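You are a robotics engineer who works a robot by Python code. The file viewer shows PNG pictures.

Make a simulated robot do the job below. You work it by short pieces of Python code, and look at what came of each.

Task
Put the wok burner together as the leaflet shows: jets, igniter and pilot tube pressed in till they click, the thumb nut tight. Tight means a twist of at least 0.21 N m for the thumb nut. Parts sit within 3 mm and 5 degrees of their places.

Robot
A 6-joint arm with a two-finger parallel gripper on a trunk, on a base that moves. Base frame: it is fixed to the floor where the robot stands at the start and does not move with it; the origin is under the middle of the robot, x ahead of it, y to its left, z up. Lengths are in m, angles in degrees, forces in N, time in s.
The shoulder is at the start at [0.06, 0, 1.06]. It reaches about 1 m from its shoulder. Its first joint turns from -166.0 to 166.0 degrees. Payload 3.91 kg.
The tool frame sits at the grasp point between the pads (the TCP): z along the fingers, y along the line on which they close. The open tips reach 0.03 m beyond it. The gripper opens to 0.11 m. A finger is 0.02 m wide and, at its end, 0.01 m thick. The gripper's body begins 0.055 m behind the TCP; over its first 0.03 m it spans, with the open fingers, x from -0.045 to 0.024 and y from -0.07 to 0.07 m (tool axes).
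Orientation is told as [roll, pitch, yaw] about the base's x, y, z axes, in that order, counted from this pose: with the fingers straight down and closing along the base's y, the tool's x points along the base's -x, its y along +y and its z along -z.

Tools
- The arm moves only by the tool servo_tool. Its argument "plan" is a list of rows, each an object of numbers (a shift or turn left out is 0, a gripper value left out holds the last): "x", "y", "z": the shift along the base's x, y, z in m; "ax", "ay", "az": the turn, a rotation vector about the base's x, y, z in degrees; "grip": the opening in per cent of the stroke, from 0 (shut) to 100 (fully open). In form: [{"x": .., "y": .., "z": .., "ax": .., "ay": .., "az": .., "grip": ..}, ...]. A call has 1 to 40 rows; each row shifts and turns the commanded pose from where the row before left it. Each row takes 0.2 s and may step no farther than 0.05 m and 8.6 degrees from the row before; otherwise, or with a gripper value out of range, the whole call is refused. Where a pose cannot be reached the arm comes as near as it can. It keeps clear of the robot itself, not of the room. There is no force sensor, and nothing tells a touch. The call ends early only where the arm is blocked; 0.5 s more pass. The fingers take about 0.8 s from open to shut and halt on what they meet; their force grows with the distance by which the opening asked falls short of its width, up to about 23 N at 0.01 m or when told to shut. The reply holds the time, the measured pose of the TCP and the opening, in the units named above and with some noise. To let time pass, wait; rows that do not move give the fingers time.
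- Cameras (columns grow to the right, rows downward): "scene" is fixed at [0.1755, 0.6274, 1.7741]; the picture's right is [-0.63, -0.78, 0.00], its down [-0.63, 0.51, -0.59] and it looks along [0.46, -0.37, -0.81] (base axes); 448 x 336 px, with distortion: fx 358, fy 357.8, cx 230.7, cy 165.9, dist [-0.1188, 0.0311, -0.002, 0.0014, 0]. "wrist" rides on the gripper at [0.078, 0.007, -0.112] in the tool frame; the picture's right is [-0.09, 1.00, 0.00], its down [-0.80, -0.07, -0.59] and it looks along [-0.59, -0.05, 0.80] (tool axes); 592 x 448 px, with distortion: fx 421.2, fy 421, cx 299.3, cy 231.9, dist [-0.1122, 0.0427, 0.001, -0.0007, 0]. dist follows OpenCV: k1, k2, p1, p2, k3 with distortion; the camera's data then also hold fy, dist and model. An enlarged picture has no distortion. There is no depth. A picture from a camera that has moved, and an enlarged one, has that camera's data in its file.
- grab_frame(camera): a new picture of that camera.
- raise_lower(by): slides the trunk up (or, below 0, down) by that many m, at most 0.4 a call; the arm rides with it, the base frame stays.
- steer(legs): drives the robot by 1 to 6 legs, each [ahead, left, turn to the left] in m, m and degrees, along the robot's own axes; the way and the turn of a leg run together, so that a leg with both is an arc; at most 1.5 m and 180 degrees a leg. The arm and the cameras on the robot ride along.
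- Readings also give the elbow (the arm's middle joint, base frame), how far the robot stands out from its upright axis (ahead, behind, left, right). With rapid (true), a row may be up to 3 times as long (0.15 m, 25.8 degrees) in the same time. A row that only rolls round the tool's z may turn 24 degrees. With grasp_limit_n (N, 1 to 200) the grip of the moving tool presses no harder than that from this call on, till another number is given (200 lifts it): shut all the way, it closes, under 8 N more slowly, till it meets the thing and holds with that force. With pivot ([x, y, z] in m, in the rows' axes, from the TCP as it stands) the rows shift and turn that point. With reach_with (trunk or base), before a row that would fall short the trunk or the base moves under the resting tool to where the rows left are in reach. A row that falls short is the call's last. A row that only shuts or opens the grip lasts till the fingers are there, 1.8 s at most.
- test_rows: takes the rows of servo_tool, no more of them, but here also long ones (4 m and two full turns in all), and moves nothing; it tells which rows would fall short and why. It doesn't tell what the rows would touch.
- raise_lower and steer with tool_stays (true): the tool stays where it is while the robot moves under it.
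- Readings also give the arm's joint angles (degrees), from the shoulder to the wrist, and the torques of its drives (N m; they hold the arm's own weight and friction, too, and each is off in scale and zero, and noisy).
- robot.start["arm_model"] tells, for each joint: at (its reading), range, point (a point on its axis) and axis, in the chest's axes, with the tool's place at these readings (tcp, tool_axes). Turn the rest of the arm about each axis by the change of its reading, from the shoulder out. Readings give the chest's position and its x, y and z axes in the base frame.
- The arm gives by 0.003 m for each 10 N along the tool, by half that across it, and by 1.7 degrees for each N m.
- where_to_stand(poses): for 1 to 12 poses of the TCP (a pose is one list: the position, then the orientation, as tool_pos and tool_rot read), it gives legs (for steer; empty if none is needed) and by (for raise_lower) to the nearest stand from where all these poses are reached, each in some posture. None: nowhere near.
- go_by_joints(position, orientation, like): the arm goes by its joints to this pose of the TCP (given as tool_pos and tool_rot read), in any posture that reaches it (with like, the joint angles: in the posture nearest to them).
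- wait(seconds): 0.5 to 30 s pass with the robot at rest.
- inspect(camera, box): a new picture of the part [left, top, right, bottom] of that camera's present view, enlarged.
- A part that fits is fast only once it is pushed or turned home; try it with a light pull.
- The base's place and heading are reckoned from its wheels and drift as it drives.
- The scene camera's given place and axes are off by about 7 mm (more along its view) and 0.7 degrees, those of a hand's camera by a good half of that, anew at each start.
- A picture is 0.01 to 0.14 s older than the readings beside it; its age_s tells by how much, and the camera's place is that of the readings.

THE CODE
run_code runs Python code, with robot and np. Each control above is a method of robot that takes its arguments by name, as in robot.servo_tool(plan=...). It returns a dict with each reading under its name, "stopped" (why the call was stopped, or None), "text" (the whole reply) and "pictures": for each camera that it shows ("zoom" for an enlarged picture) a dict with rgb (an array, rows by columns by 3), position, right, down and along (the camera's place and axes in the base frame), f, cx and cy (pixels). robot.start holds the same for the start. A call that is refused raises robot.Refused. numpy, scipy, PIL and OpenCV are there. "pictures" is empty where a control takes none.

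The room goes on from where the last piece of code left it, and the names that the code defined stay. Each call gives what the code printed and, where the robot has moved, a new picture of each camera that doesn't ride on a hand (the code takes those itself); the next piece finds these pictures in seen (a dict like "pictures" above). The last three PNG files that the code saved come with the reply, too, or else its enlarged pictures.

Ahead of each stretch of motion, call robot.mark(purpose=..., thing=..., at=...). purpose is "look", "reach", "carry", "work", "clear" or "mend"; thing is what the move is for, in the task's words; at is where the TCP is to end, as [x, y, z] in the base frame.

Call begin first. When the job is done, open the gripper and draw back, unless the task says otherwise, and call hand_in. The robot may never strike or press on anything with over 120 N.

Request:
begin()

```text
The code runs in /workdir/runs/start0.
clock: 0.0
tool_pos: [0.4489, 0.1398, 1.1184]
tool_rot: [-0.1, 0.0, 0.0]
opening: 0.1098
joint angles: [-29.0, 17.7, 0.0, 90.8, 0.0, 71.5, 29.0]
joint torques: [0.77, -13.83, 0.73, -9.73, -0.89, -0.03, -0.13]
elbow: [0.1318, 0.0425, 1.4823]
trunk travel left (down, up): [-0.475, 0.065]
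robot x, y, heading: [0.0018, 0.0003, -0.0]
stands out: [0.498, 0.28, 0.28, 0.28]
chest position: [-0.0004, -0.001, 1.0594]
chest axes: [[1.0, 0.0, -0.0006], [0.0, 1.0, -0.0005], [0.0006, 0.0005, 1.0]]
at 0 s; pictures: scene
```

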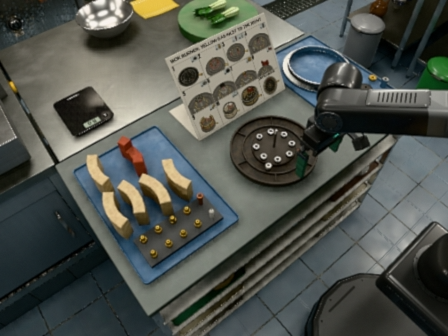

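```python
print(robot.start.keys())
for k,v in robot.start.items():
    if k not in ('pictures',): print(k, v)
import cv2
from PIL import Image
def save(p,name,scale=1):
    im=Image.fromarray(np.asarray(p['rgb']).astype(np.uint8))
    if scale!=1: im=im.resize((int(im.width*scale),int(im.height*scale)),Image.LANCZOS)
    im.save(name)
r=robot.inspect(camera='scene',box=[160,10,295,145])
z=r['pictures']['zoom']; print({k:(v if k!='rgb' else v.shape) for k,v in z.items()})
save(z,'a.png')
r=robot.inspect(camera='scene',box=[70,120,245,290]); save(r['pictures']['zoom'],'b.png')
r=robot.grab_frame(camera='wrist'); save(r['pictures']['wrist'],'c.png')
print({k:(v if k!='rgb' else v.shape) for k,v in r['pictures']['wrist'].items()})
```

```text
dict_keys(['stopped', 'text', 'clock', 'tool_pos', 'tool_rot', 'opening', 'joint angles', 'joint torques', 'elbow', 'trunk travel left (down, up)', 'robot x, y, heading', 'stands out', 'chest position', 'chest axes', 'pictures', 'arm_model'])
stopped None
text clock: 0.0
tool_pos: [0.4489, 0.1398, 1.1184]
tool_rot: [-0.1, 0.0, 0.0]
opening: 0.1098
joint angles: [-29.0, 17.7, 0.0, 90.8, 0.0, 71.5, 29.0]
joint torques: [0.77, -13.83, 0.73, -9.73, -0.89, -0.03, -0.13]
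elbow: [0.1318, 0.0425, 1.4823]
trunk travel left (down, up): [-0.475, 0.065]
robot x, y, heading: [0.0018, 0.0003, -0.0]
stands out: [0.498, 0.28, 0.28, 0.28]
chest position: [-0.0004, -0.001, 1.0594]
chest axes: [[1.0, 0.0, -0.0006], [0.0, 1.0, -0.0005], [0.0006, 0.0005, 1.0]]
clock 0.0
tool_pos [0.4489, 0.1398, 1.1184]
tool_rot [-0.1, 0.0, 0.0]
opening 0.1098
joint angles [-29.0, 17.7, 0.0, 90.8, 0.0, 71.5, 29.0]
joint torques [0.77, -13.83, 0.73, -9.73, -0.89, -0.03, -0.13]
elbow [0.1318, 0.0425, 1.4823]
trunk travel left (down, up) [-0.475, 0.065]
robot x, y, heading [0.0018, 0.0003, -0.0]
stands out [0.498, 0.28, 0.28, 0.28]
chest position [-0.0004, -0.001, 1.0594]
chest axes [[1.0, 0.0, -0.0006], [0.0, 1.0, -0.0005], [0.0006, 0.0005, 1.0]]
arm_model {'at': [-29.04, 17.75, 0.0, 90.8, 0.0, 71.45, 29.04], 'range': [[-164.0, 164.0], [-84.0, 118.0], [0.0, 0.0], [2.0, 152.0], [-164.0, 164.0], [-115.0, 115.0], [-172.0, 172.0]], 'point': [[0.0595, -0.0004, -0.1798], [0.0594, -0.0005, 0.0002], [0.0937, 0.0185, 0.123], [0.1321, 0.0398, 0.425], [0.2138, 0.0851, 0.341], [0.4483, 0.1409, 0.2633], [0.4484, 0.1409, 0.1933]], 'axis': [[0.0006, 0.0005, -1.0], [-0.4854, 0.8743, 0.0002], [0.0, 0.0, 0.0], [-0.4854, 0.8743, 0.0002], [0.8291, 0.4603, -0.3174], [-0.4854, 0.8743, 0.0002], [0.0006, 0.0005, -1.0]], 'slides': [False, False, False, False, False, False, False], 'tcp': [0.4484, 0.141, 0.0583], 'tool_axes': [[-1.0, 0.0001, -0.0006], [0.0001, 1.0, 0.0005], [0.0006, 0.0005, -1.0]]}
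{'position': array([0.1755, 0.6274, 1.7741]), 'right': array([-0.6287, -0.7776,  0.    ]), 'down': array([-0.6266,  0.5066, -0.5922]), 'along': array([ 0.4605, -0.3723, -0.8058]), 'f': 857.0, 'cx': 232.2, 'cy': 382.8, 'age_s': 0.057, 'rgb': (333, 448, 3)}
{'position': array([0.3722, 0.1479, 1.2286]), 'right': array([ 8.790e-02,  9.961e-01, -1.000e-04]), 'down': array([ 0.8013, -0.0705,  0.594 ]), 'along': array([ 0.5917, -0.0523, -0.8044]), 'f': 421.2, 'cx': 299.3, 'cy': 231.9, 'fy': 421.0, 'dist': array([-0.1122,  0.0427,  0.001 , -0.0007,  0.    ]), 'model': 'radial', 'age_s': 0.031, 'rgb': (448, 592, 3)}
at 0 s; pictures: a.png, b.png, c.png
```

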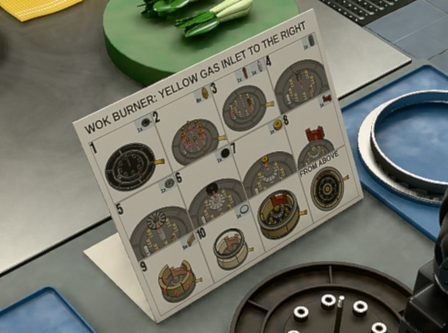

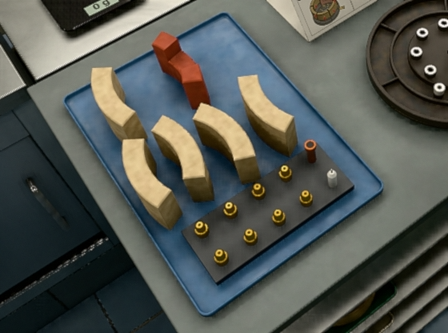

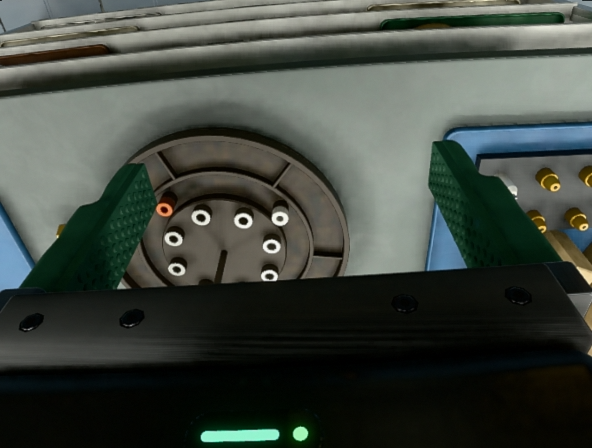

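```python
def zoom(cam,box,name,scale=2):
    r=robot.inspect(camera=cam,box=box); z=r['pictures']['zoom']; save(z,name,scale); return z
z=zoom('scene',[165,38,235,92],'a.png')
z=zoom('scene',[215,18,285,72],'b.png')
z=zoom('scene',[180,82,250,136],'c.png')
```

```text
at 0 s; pictures: a.png, b.png, c.png
```

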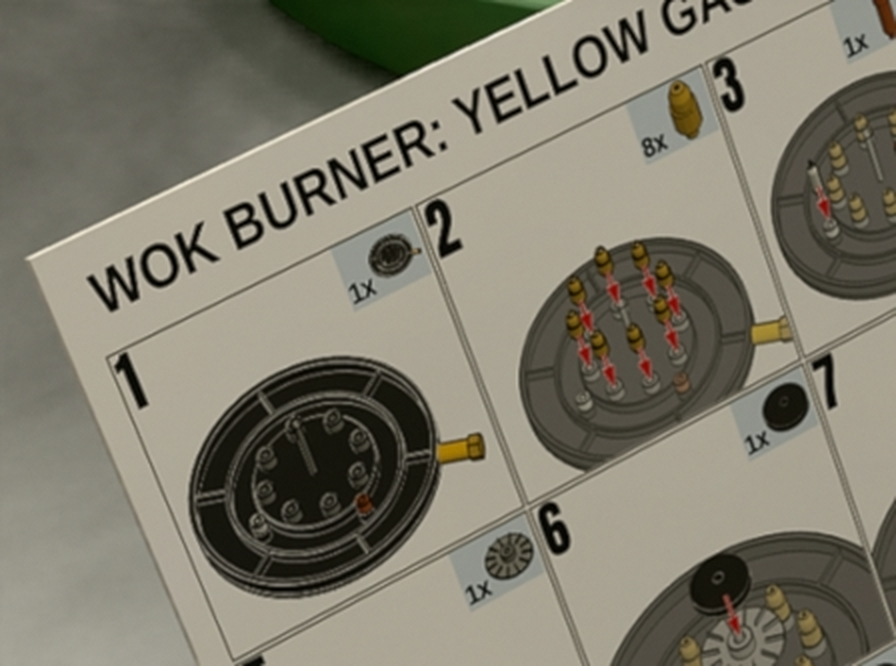

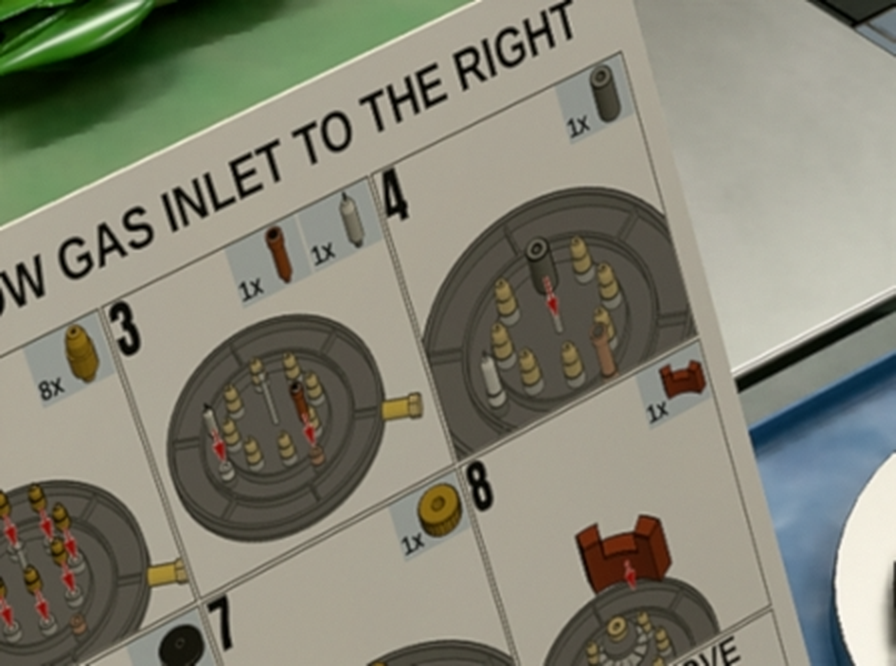

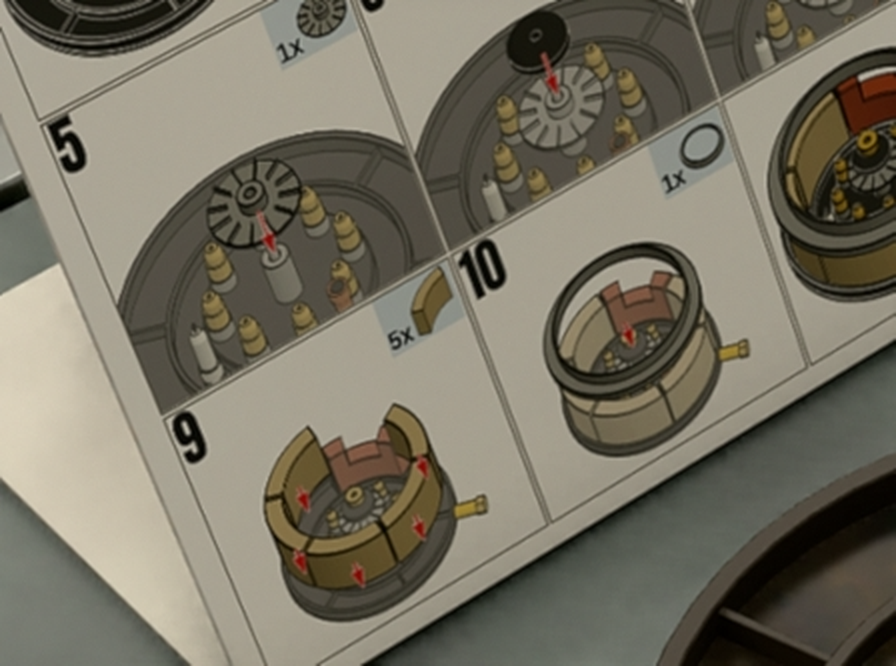

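```python
z=zoom('scene',[222,58,292,112],'a.png')
z=zoom('scene',[275,30,405,125],'b.png')
z=zoom('scene',[220,105,325,195],'c.png')
```

```text
at 0 s; pictures: a.png, b.png, c.png
```

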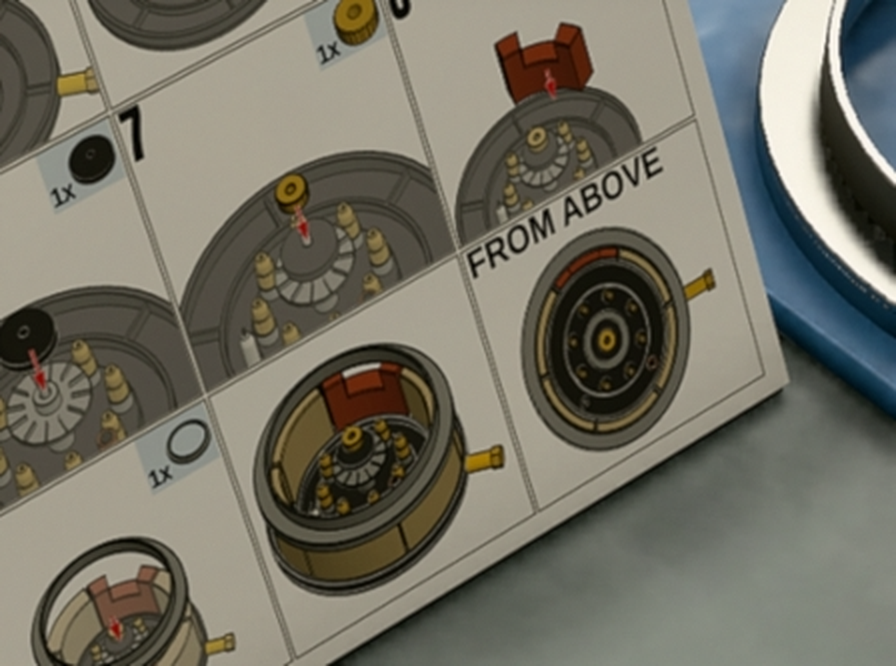

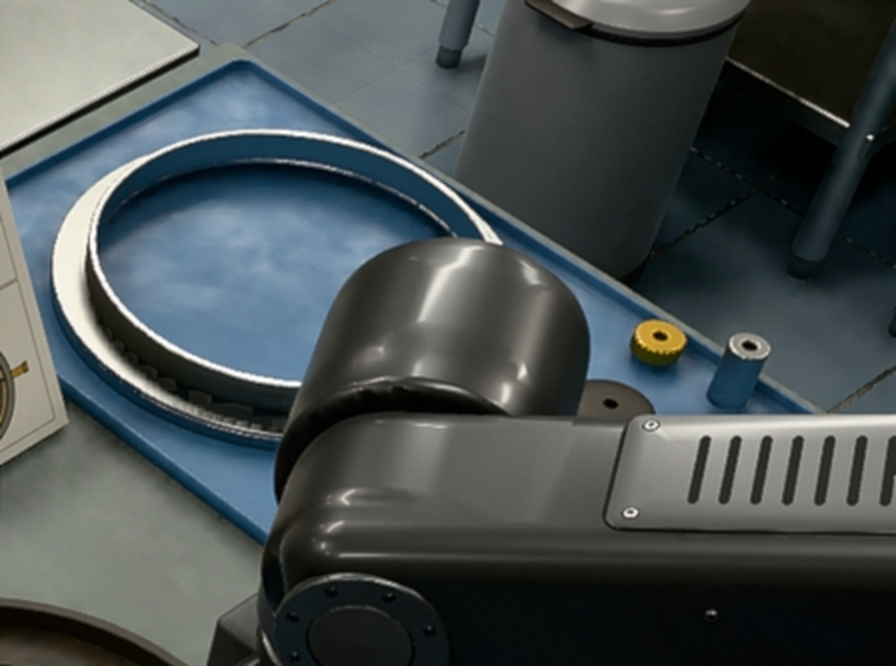

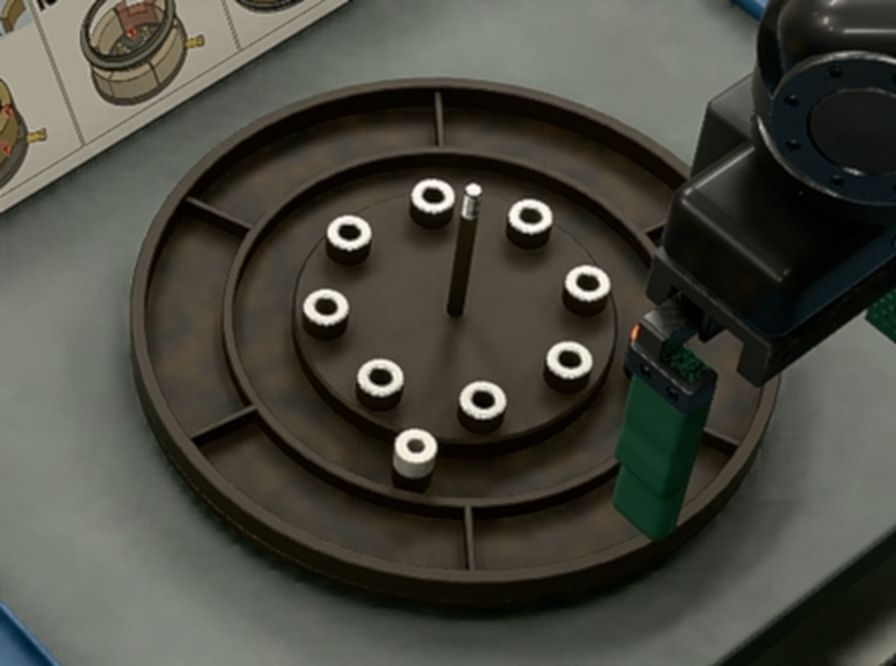

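```python
import pickle, os
from scipy.spatial.transform import Rotation as Rot
from scipy.optimize import least_squares
S0=robot.start['pictures']['scene']
print({k:(v if k!='rgb' else v.shape) for k,v in S0.items()})
zs1=zoom('scene',[128,178,228,272],'a.png')
zs2=zoom('scene',[75,125,205,245],'b.png')
zw1=zoom('wrist',[130,120,360,290],'c.png')
for z in (zs1,zs2,zw1): print({k:(v if k!='rgb' else v.shape) for k,v in z.items()})
```

```text
{'position': array([0.1755, 0.6274, 1.7741]), 'right': array([-0.6287, -0.7776,  0.    ]), 'down': array([-0.6266,  0.5066, -0.5922]), 'along': array([ 0.4605, -0.3723, -0.8058]), 'f': 358.0, 'cx': 230.7, 'cy': 165.9, 'fy': 357.8, 'dist': array([-0.1188,  0.0311, -0.002 ,  0.0014,  0.    ]), 'model': 'radial', 'age_s': 0.057, 'rgb': (336, 448, 3)}
{'position': array([0.1755, 0.6274, 1.7741]), 'right': array([-0.6287, -0.7776,  0.    ]), 'down': array([-0.6266,  0.5066, -0.5922]), 'along': array([ 0.4605, -0.3723, -0.8058]), 'f': 1232.9, 'cx': 409.6, 'cy': -41.7, 'age_s': 0.057, 'rgb': (333, 448, 3)}
{'position': array([0.1755, 0.6274, 1.7741]), 'right': array([-0.6287, -0.7776,  0.    ]), 'down': array([-0.6266,  0.5066, -0.5922]), 'along': array([ 0.4605, -0.3723, -0.8058]), 'f': 963.6, 'cx': 474.9, 'cy': 112.5, 'age_s': 0.057, 'rgb': (333, 448, 3)}
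{'position': array([0.3722, 0.1479, 1.2286]), 'right': array([ 8.790e-02,  9.961e-01, -1.000e-04]), 'down': array([ 0.8013, -0.0705,  0.594 ]), 'along': array([ 0.5917, -0.0523, -0.8044]), 'f': 1061.3, 'cx': 437.1, 'cy': 295.3, 'age_s': 0.031, 'rgb': (450, 592, 3)}
at 0 s; pictures: a.png, b.png, c.png
```

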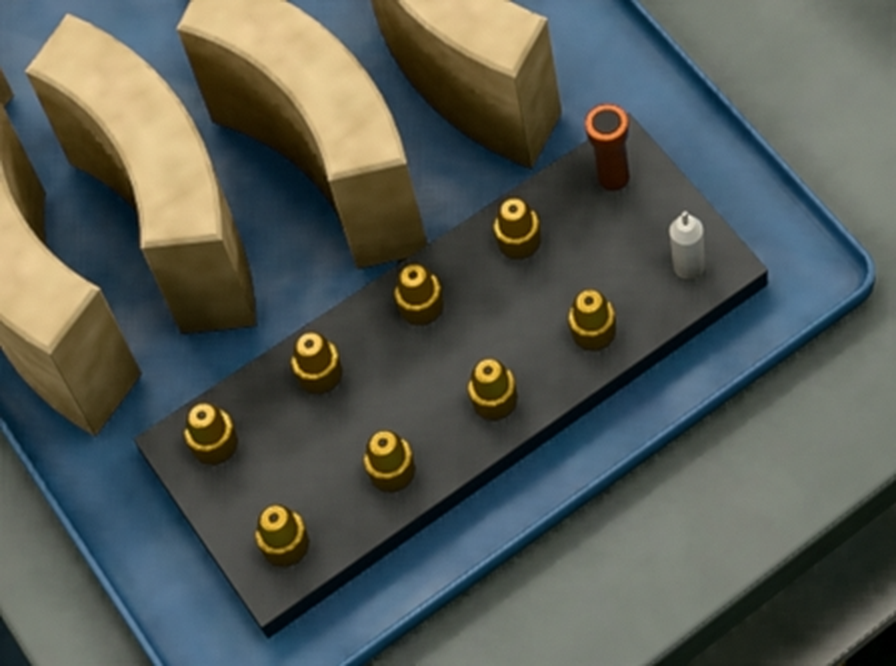

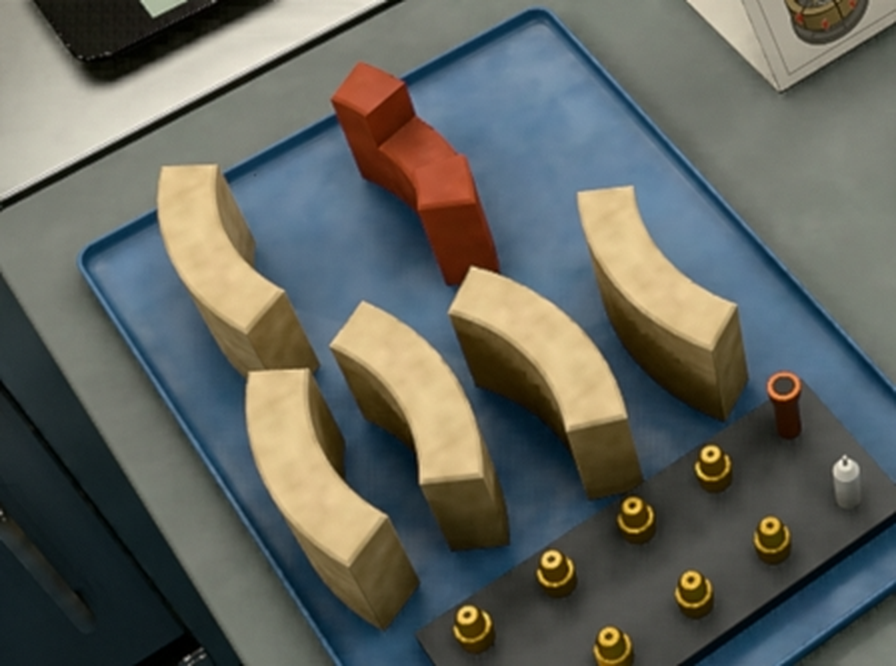

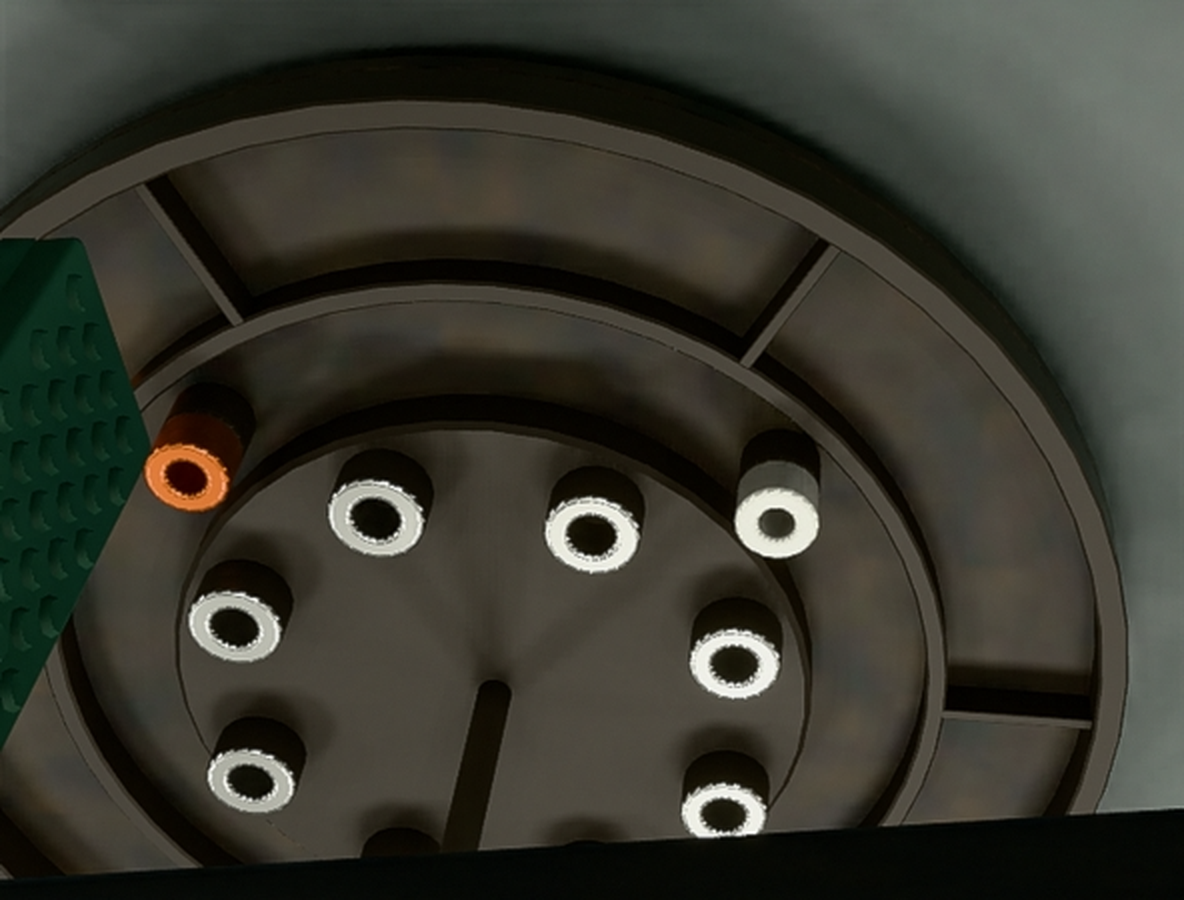

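```python
def camR(p): return np.array([p['right'],p['down'],p['along']],float)
def ray(p,u,v):
    fy=p.get('fy',p['f'])
    if 'dist' in p and p['dist'] is not None:
        K=np.array([[p['f'],0,p['cx']],[0,fy,p['cy']],[0,0,1]])
        q=cv2.undistortPointsIter(np.array([[[u,v]]],float),K,np.array(p['dist']),None,None,(3,50,1e-9))[0,0]
        d=np.array([q[0],q[1],1])
    else: d=np.array([(u-p['cx'])/p['f'],(v-p['cy'])/fy,1])
    d=camR(p).T@d
    return np.array(p['position'],float),d/np.linalg.norm(d)
def proj(p,X):
    X=np.atleast_2d(np.array(X,float)); c=(X-p['position'])@camR(p).T
    x=c[:,0]/c[:,2]; y=c[:,1]/c[:,2]
    if 'dist' in p and p['dist'] is not None:
        k1,k2,p1,p2,k3=p['dist']; r2=x*x+y*y; k=1+k1*r2+k2*r2*r2+k3*r2**3
        x,y=x*k+2*p1*x*y+p2*(r2+2*x*x), y*k+p1*(r2+2*y*y)+2*p2*x*y
    return np.stack([p['f']*x+p['cx'],p.get('fy',p['f'])*y+p['cy']],1)
def onz(p,u,v,z):
    o,d=ray(p,u,v); return o+d*(z-o[2])/d[2]
def tri(rays):
    A=np.zeros((3,3));b=np.zeros(3)
    for o,d in rays:
        M=np.eye(3)-np.outer(d,d);A+=M;b+=M@o
    X=np.linalg.solve(A,b)
    return X,[np.linalg.norm(np.cross(X-o,d)) for o,d in rays]
def D(u,v,s=2): return ((u+.5)/s-.5,(v+.5)/s-.5)
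np.set_printoptions(precision=4,suppress=True,linewidth=160)
zs3=zoom('scene',[220,105,325,195],'c.png')
pairs={'ign':((415,446),(776,522)),'a':((380,378),(734,663)),'b':((482,400),(592,535)),'c':((569,359),(376,518)),'d':((587,283),(235,626)),'e':((529,216),(251,780)),'h':((325,307),(724,815))}
for k,(a,b) in pairs.items():
    print(k,tri([ray(zs3,*D(*a)),ray(zw1,*D(*b))]))
print('stud base',tri([ray(zs3,*D(455,311)),ray(zw1,*D(494,692))]))
zw2=zoom('wrist',[460,130,592,260],'a.png')
print({k:(v if k!='rgb' else v.shape) for k,v in zw2.items()})
```

```text
ign (array([0.6309, 0.1036, 0.8483]), [np.float64(0.0005031934565039835), np.float64(0.0005031934565036821)])
a (array([0.6692, 0.0896, 0.8476]), [np.float64(0.000696919441460978), np.float64(0.0006969194414611466)])
b (array([0.6309, 0.0632, 0.8482]), [np.float64(0.00045377085239717724), np.float64(0.00045377085239735765)])
c (array([0.6228, 0.017 , 0.8481]), [np.float64(4.763850259021926e-05), np.float64(4.763850259038496e-05)])
d (array([ 0.6506, -0.0224,  0.846 ]), [np.float64(6.0075528623147524e-05), np.float64(6.007552862294942e-05)])
e (array([ 0.6985, -0.0319,  0.8436]), [np.float64(0.00013364022526016426), np.float64(0.00013364022526038158)])
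h (array([0.7158, 0.0813, 0.8473]), [np.float64(0.0007362161486747525), np.float64(0.0007362161486746376)])
stud base (array([0.6826, 0.0296, 0.8357]), [np.float64(0.0004051326050818402), np.float64(0.00040513260508190634)])
{'position': array([0.3722, 0.1479, 1.2286]), 'right': array([ 0.0879,  0.9961, -0.0001]), 'down': array([ 0.8013, -0.0705,  0.594 ]), 'along': array([ 0.5917, -0.0523, -0.8044]), 'f': 1381.6, 'cx': -479.9, 'cy': 354.3, 'age_s': 0.031, 'rgb': (450, 592, 3)}
at 0 s; pictures: c.png, a.png
```

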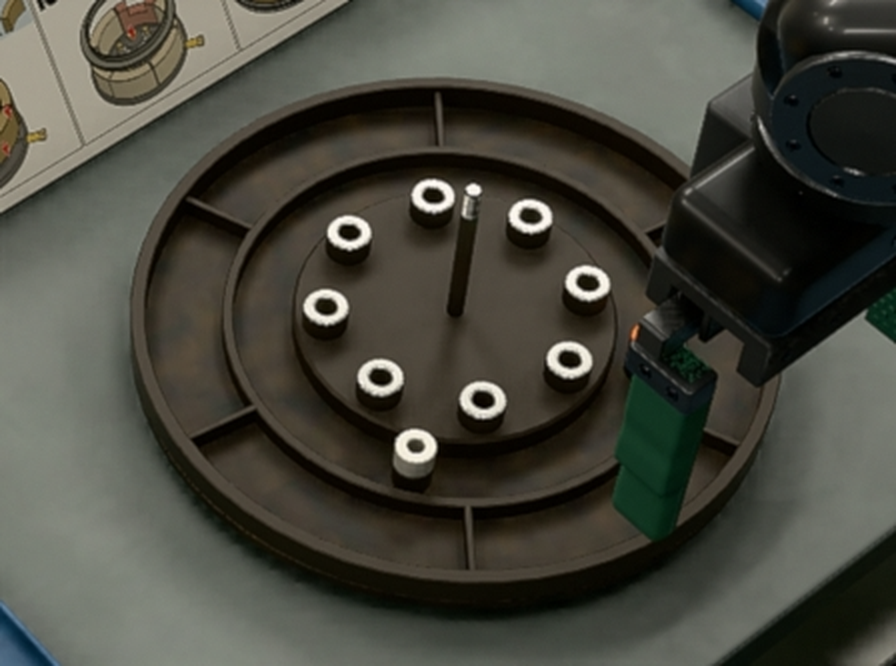

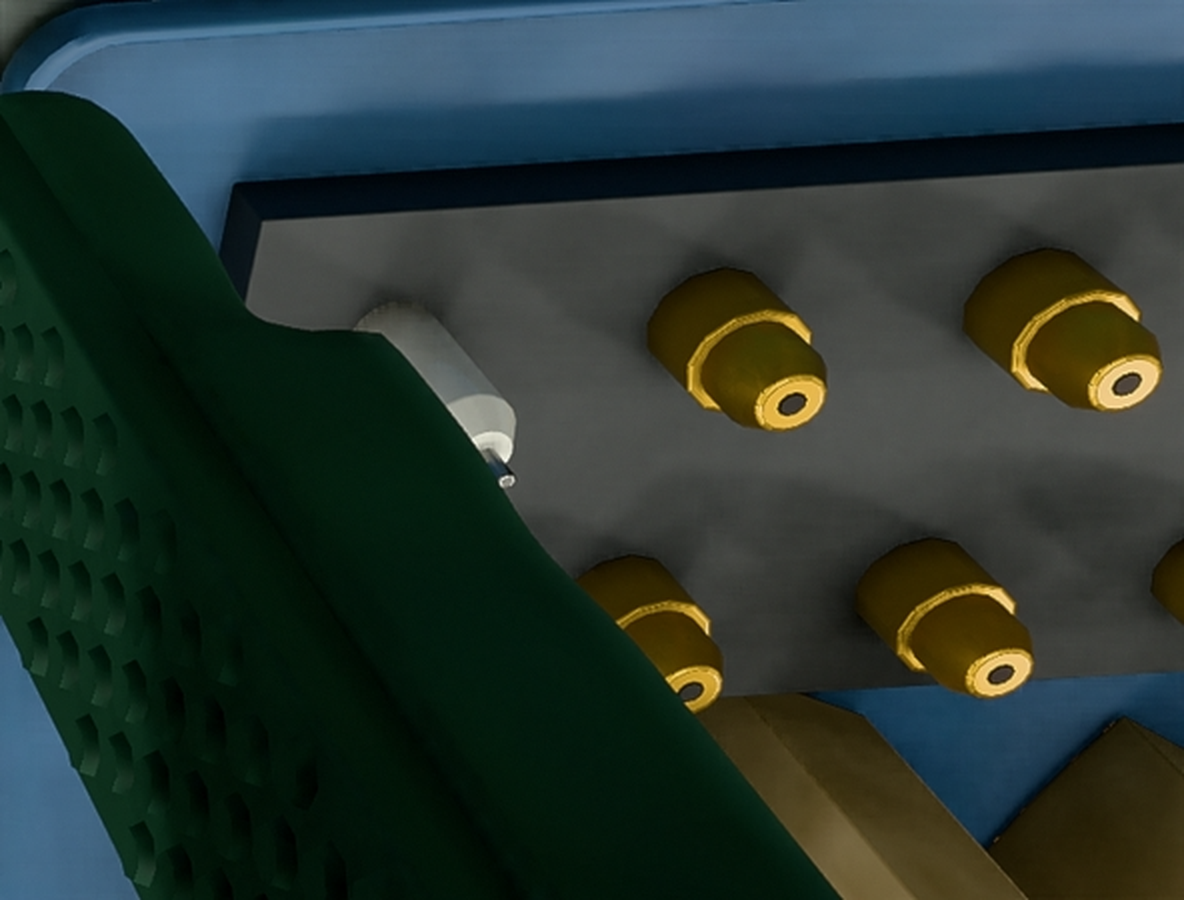

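```python
pairs={'j_near1':((590,300),(792,404)),'j_near2':((488,370),(1127,384)),'j_far1':((512,208),(691,692)),'j_far2':((413,275),(1001,674)),'igntip':((686,213),(507,481)),'corner':((767,270),(263,222))}
for k,(a,b) in pairs.items():
    print(k,tri([ray(zs1,*D(*a)),ray(zw2,*D(*b))]))
z=zoom('wrist',[520,155,592,209],'a.png')
z=zoom('scene',[165,185,225,230],'b.png')
z=zoom('scene',[200,18,260,63],'c.png')
```

```text
j_near1 (array([0.6101, 0.4001, 0.8542]), [np.float64(0.002242648311332666), np.float64(0.0022426483113324675)])
j_near2 (array([0.611 , 0.451 , 0.8536]), [np.float64(0.0025311906375511998), np.float64(0.002531190637551125)])
j_far1 (array([0.6668, 0.4   , 0.8531]), [np.float64(0.0019828739467869657), np.float64(0.001982873946786979)])
j_far2 (array([0.667 , 0.4505, 0.8531]), [np.float64(0.0024377639986150838), np.float64(0.0024377639986148197)])
igntip (array([0.6093, 0.3495, 0.8715]), [np.float64(0.0019482656170180463), np.float64(0.001948265617018075)])
corner (array([0.5868, 0.3253, 0.8258]), [np.float64(0.001960729664188819), np.float64(0.0019607296641889734)])
at 0 s; pictures: a.png, b.png, c.png
```

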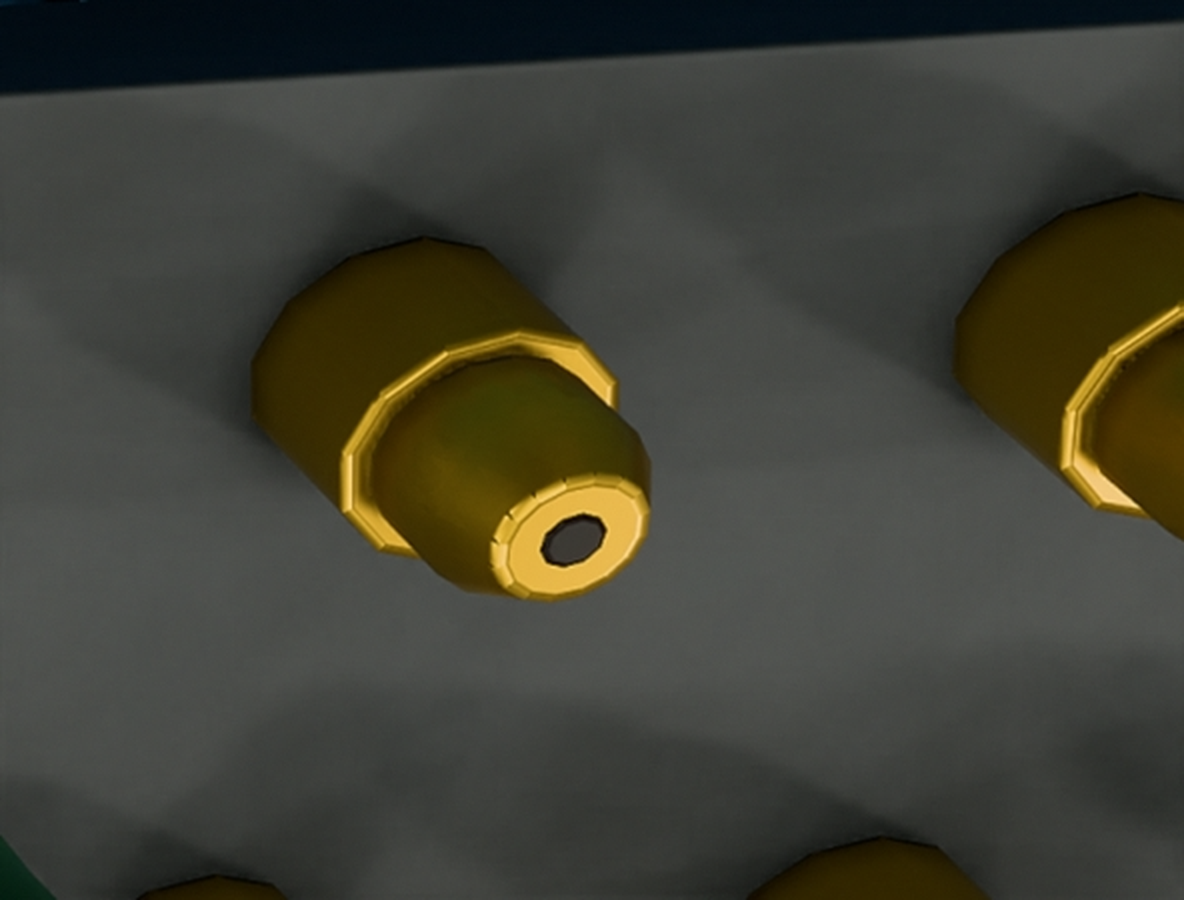

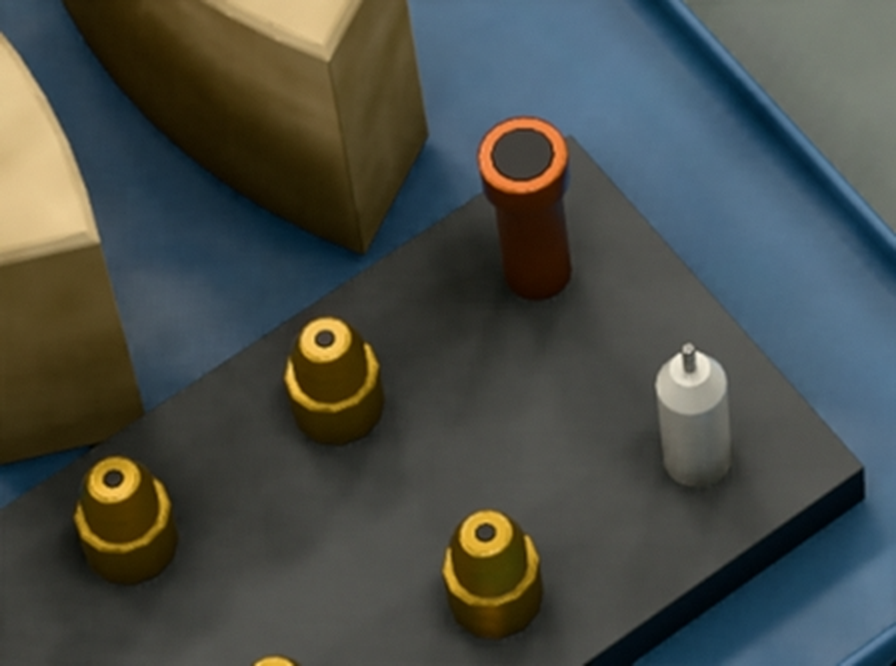

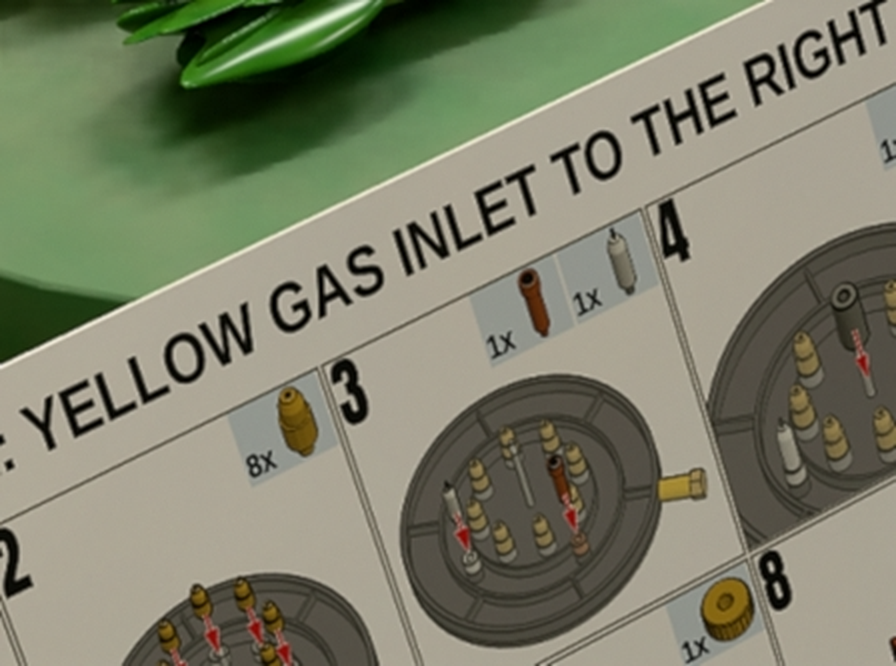

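```python
for n,(u,v) in {'tableNL':(150,314),'tableNR':(398,138),'tableFL':(56,164),'tableFR':(307,36),'edge mid':(300,205)}.items(): print(n,onz(S0,u,v,0.81))
for n,(u,v) in {'b1':(205,255),'b2':(290,470),'b3':(430,400),'b4':(560,335),'b5':(645,275),'red':(425,160)}.items(): print(n,onz(zs2,*D(u,v),0.885))
zs4=zoom('scene',[275,30,405,125],'b.png')
for n,(u,v,zz) in {'ring':(283,257,0.845),'nut':(659,336,0.83),'spacer':(748,345,0.85),'cap':(610,404,0.82)}.items(): print(n,onz(zs4,*D(u,v),zz))
for n,(u,v) in {'jn3':(383,442),'jn4':(274,517),'jf3':(310,344),'jf4':(202,415)}.items(): print(n,onz(zs1,*D(u,v),0.854))
print('pilot',onz(zs1,*D(607,123),0.868))
print('leaflet', [onz(S0,u,v,0.81) for u,v in [(200,140),(286,90),(169,111)]])
z=zoom('scene',[140,140,448,336],'a.png')
```

```text
tableNL [0.4846 0.6498 0.81  ]
tableNR [ 0.4414 -0.3699  0.81  ]
tableFL [1.1121 0.6472 0.81  ]
tableFR [ 1.0883 -0.5688  0.81  ]
edge mid [0.4735 0.1094 0.81  ]
b1 [0.9328 0.5578 0.885 ]
b2 [0.7774 0.5854 0.885 ]
b3 [0.7688 0.5069 0.885 ]
b4 [0.7604 0.4304 0.885 ]
b5 [0.7646 0.3717 0.885 ]
red [0.9146 0.4265 0.885 ]
ring [ 0.8867 -0.408   0.845 ]
nut [ 0.7002 -0.5479  0.83  ]
spacer [ 0.6504 -0.5578  0.85  ]
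cap [ 0.6851 -0.486   0.82  ]
jn3 [0.6084 0.5023 0.854 ]
jn4 [0.6087 0.5529 0.854 ]
jf3 [0.6637 0.5019 0.854 ]
jf4 [0.6642 0.5526 0.854 ]
pilot [0.6654 0.3488 0.868 ]
leaflet [array([0.8831, 0.1949, 0.81  ]), array([ 0.8801, -0.2259,  0.81  ]), array([1.0746, 0.2016, 0.81  ])]
at 0 s; pictures: b.png, a.png
```

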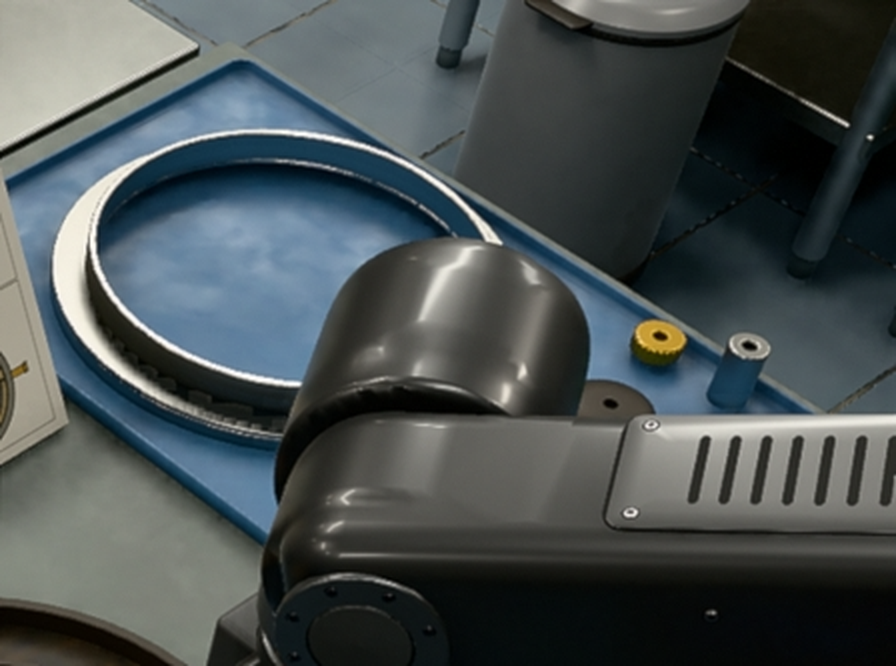

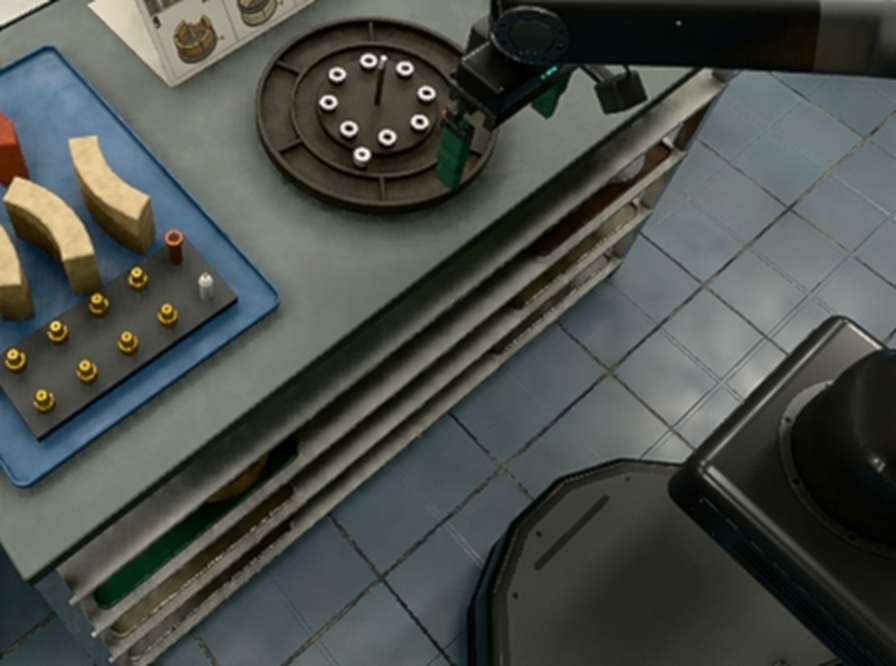

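```python
print('foot R',onz(z,*D(612,280),0.0),onz(z,*D(612,280),0.1))
for zz in (0.0,0.1,0.2,0.3): print(zz,onz(z,*D(400,432),zz),onz(z,*D(135,664),zz))
zf1=zoom('wrist',[70,150,190,240],'a.png')
zf2=zoom('wrist',[405,130,525,220],'b.png')
z5=zoom('wrist',[0,0,592,150],'c.png',1)
print(robot.where_to_stand(poses=[[0.665,0.553,0.86,0,0,0],[0.65,-0.56,0.86,0,0,0],[0.745,0.03,0.86,0,0,0],[0.70,-0.55,0.95,0,0,0],[0.665,0.553,0.95,0,0,0]]))
```

```text
foot R [ 0.4882 -0.5575  0.    ] [ 0.4705 -0.4907  0.1   ]
0.0 [0.5294 0.0039 0.    ] [0.5194 0.6083 0.    ]
0.1 [0.5095 0.0391 0.1   ] [0.5    0.6094 0.1   ]
0.2 [0.4895 0.0742 0.2   ] [0.4806 0.6105 0.2   ]
0.3 [0.4696 0.1094 0.3   ] [0.4612 0.6116 0.3   ]
{'stopped': None, 'text': 'legs: [[0.15, 0.0, 0.0]]\nby: 0.0', 'legs': [[0.15, 0.0, 0.0]], 'by': 0.0, 'pictures': {}}
at 0 s; pictures: scene, a.png, b.png, c.png
```

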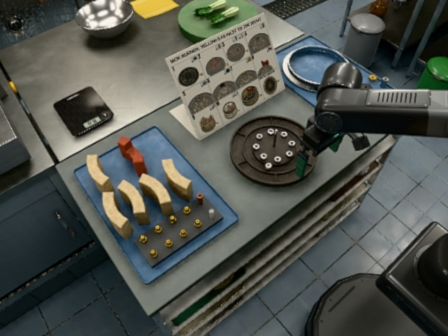

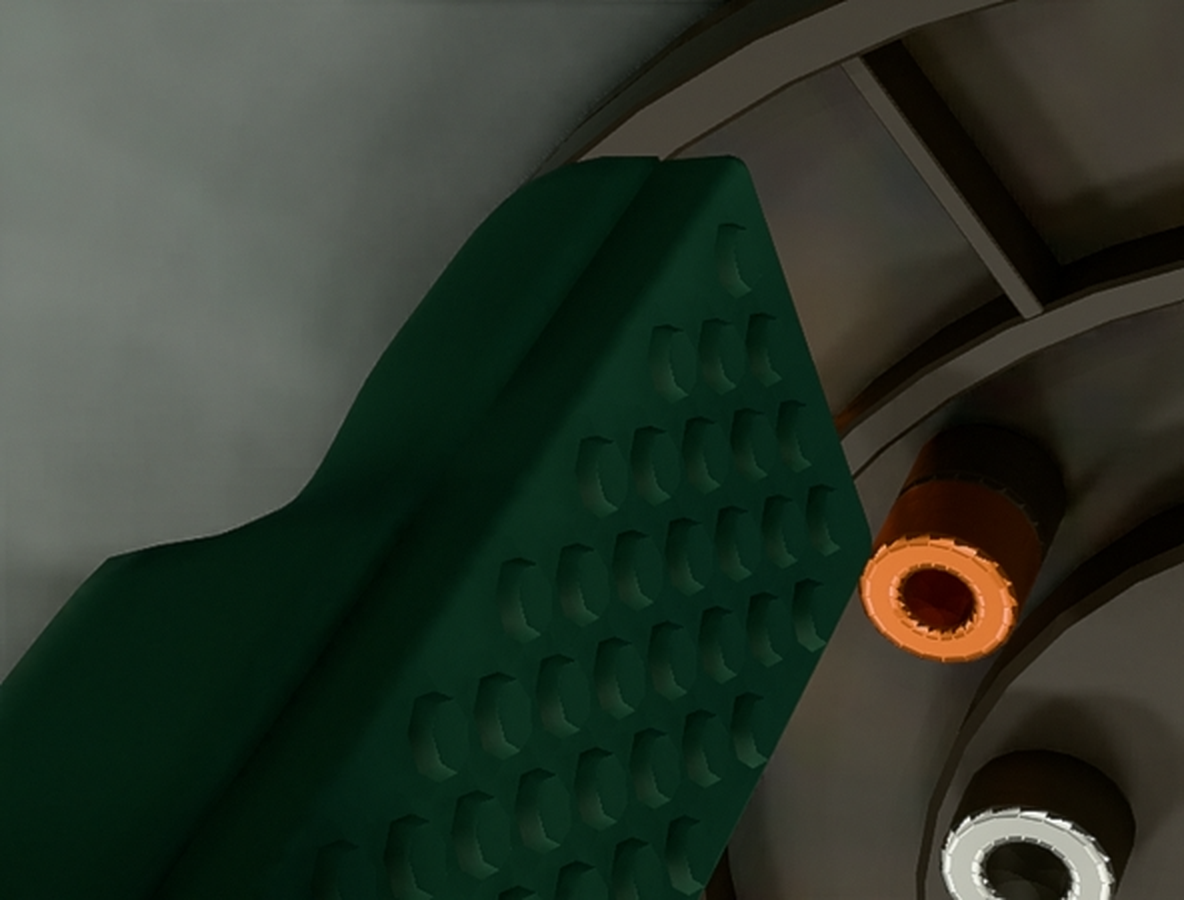

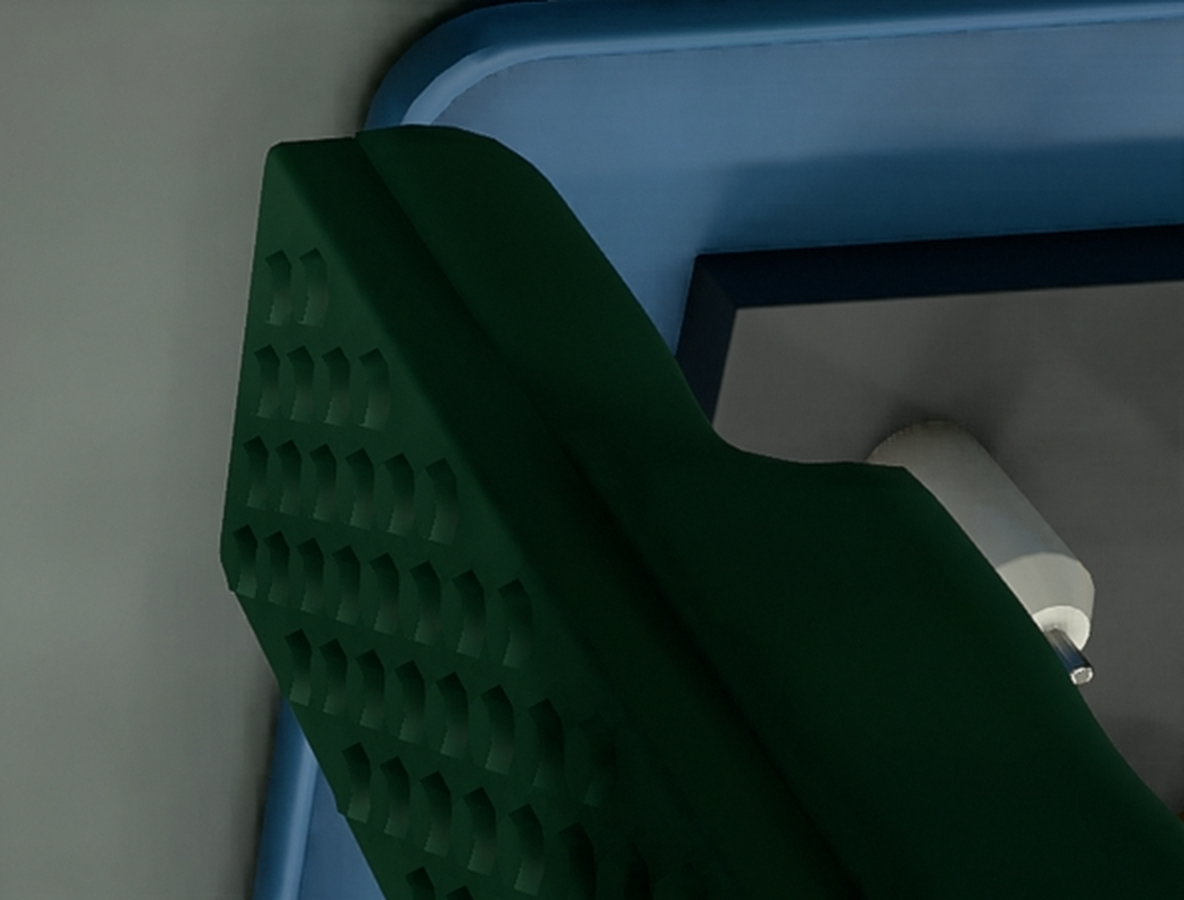

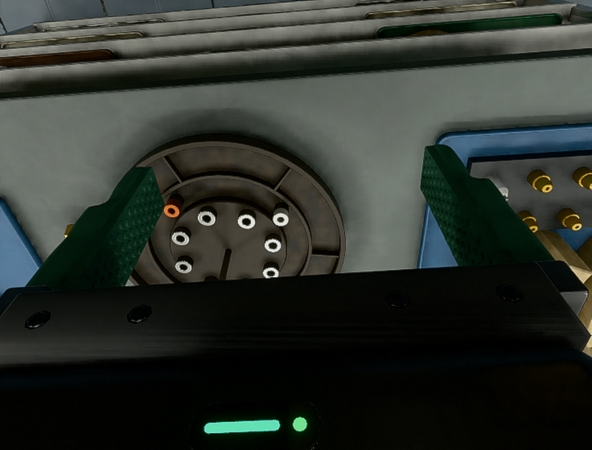

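```python
R0=np.diag([-1.,1,-1])
def toolR(rot): return Rot.from_euler('xyz',rot,degrees=True).as_matrix()@R0
st=robot.start
Rt=toolR(st['tool_rot']); Pt=np.array(st['tool_pos'])
print('cam in tool',Rt.T@(zf1['position']-Pt), camR(zf1)@Rt)
def ray_tool(p,u,v,Pt,Rt):
    o,d=ray(p,u,v); return Rt.T@(o-Pt),Rt.T@d
for p,uv,y in [(zf1,(746,157),-0.0549),(zf1,(875,537),-0.0549),(zf1,(700,899),-0.0549),(zf1,(310,757),-0.0549),(zf2,(267,146),0.0549),(zf2,(219,562),0.0549),(zf2,(385,899),0.0549),(zf2,(560,590),0.0549)]:
    o,d=ray_tool(p,*D(*uv),Pt,Rt); print(uv,o+d*(y-o[1])/d[1])
rs=[robot.grab_frame(camera='wrist') for i in range(5)]
for r in rs: print(r.keys(), r.get('tool_pos'), r.get('tool_rot'), r['pictures']['wrist']['position'],r['pictures']['wrist']['along'])
print(rs[0]['text'])
```

```text
cam in tool [ 0.0767  0.0079 -0.1102] [[-0.0879  0.9961 -0.0016]
 [-0.8013 -0.0715 -0.5939]
 [-0.5917 -0.0509  0.8045]]
(746, 157) [ 0.0116 -0.0549  0.028 ]
(875, 537) [-0.0059 -0.0549  0.0279]
(700, 899) [-0.0063 -0.0549  0.0038]
(310, 757) [ 0.0132 -0.0549 -0.0143]
(267, 146) [0.0033 0.0549 0.0438]
(219, 562) [-0.0172  0.0549  0.0442]
(385, 899) [-0.0173  0.0549  0.0175]
(560, 590) [0.0041 0.0549 0.0055]
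dict_keys(['stopped', 'text', 'taken', 'pictures']) None None [0.3722 0.1479 1.2286] [ 0.5917 -0.0523 -0.8044]
dict_keys(['stopped', 'text', 'taken', 'pictures']) None None [0.3722 0.1479 1.2286] [ 0.5917 -0.0523 -0.8044]
dict_keys(['stopped', 'text', 'taken', 'pictures']) None None [0.3722 0.1479 1.2286] [ 0.5917 -0.0523 -0.8044]
dict_keys(['stopped', 'text', 'taken', 'pictures']) None None [0.3722 0.1479 1.2286] [ 0.5917 -0.0523 -0.8044]
dict_keys(['stopped', 'text', 'taken', 'pictures']) None None [0.3722 0.1479 1.2286] [ 0.5917 -0.0523 -0.8044]
taken
at 0 s; pictures: none, as the robot has not moved
```

```python
LOG=[]
def rd(r,show=True):
    LOG.append({k:v for k,v in r.items() if k!='pictures'})
    if show: print('t',r['clock'],'pos',r['tool_pos'],'rot',r['tool_rot'],'open',r['opening'],'tq',r['joint torques'],'chest',r['chest position'],'stopped',r['stopped'])
    return r
PICS={}
def wz(box,key=None,name=None,scale=2):
    z=robot.inspect(camera='wrist',box=[int(b) for b in box])['pictures']['zoom']
    if key: PICS[key]=z
    if name: save(z,name,scale)
    return z
def wf(key=None,name=None,scale=2):
    z=robot.grab_frame(camera='wrist')['pictures']['wrist']
    if key: PICS[key]=z
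    if name: save(z,name,scale)
    return z
PICS.update(zw1=zw1,zw2=zw2,zf1=zf1,zf2=zf2)
robot.mark(purpose='reach',thing='jet',at=[0.61,0.40,0.86])
r=rd(robot.steer(legs=[[0.16,0,0]]))
print(r['text'])
w=wf('p1','a.png'); print(w['position'],w['along'])
```

```text
t 1.7 pos [0.6098, 0.1423, 1.1175] rot [-0.2, 0.1, 0.0] open 0.1098 tq [0.95, -14.03, 0.7, -9.73, -0.89, 0.0, -0.13] chest [0.16, 0.0018, 1.0594] stopped None
clock: 1.7
tool_pos: [0.6098, 0.1423, 1.1175]
tool_rot: [-0.2, 0.1, 0.0]
opening: 0.1098
joint angles: [-29.0, 17.8, 0.0, 90.7, 0.0, 71.5, 29.0]
joint torques: [0.95, -14.03, 0.7, -9.73, -0.89, 0.0, -0.13]
elbow: [0.2929, 0.0421, 1.4854]
trunk travel left (down, up): [-0.475, 0.065]
robot x, y, heading: [0.1551, -0.0023, 0.0]
stands out: [0.499, 0.28, 0.28, 0.28]
chest position: [0.16, 0.0018, 1.0594]
chest axes: [[1.0, 0.0007, -0.0008], [-0.0007, 1.0, -0.0005], [0.0008, 0.0005, 1.0]]
[0.5325 0.1507 1.2274] [ 0.59   -0.0533 -0.8056]
at 2 s; pictures: scene, a.png
```

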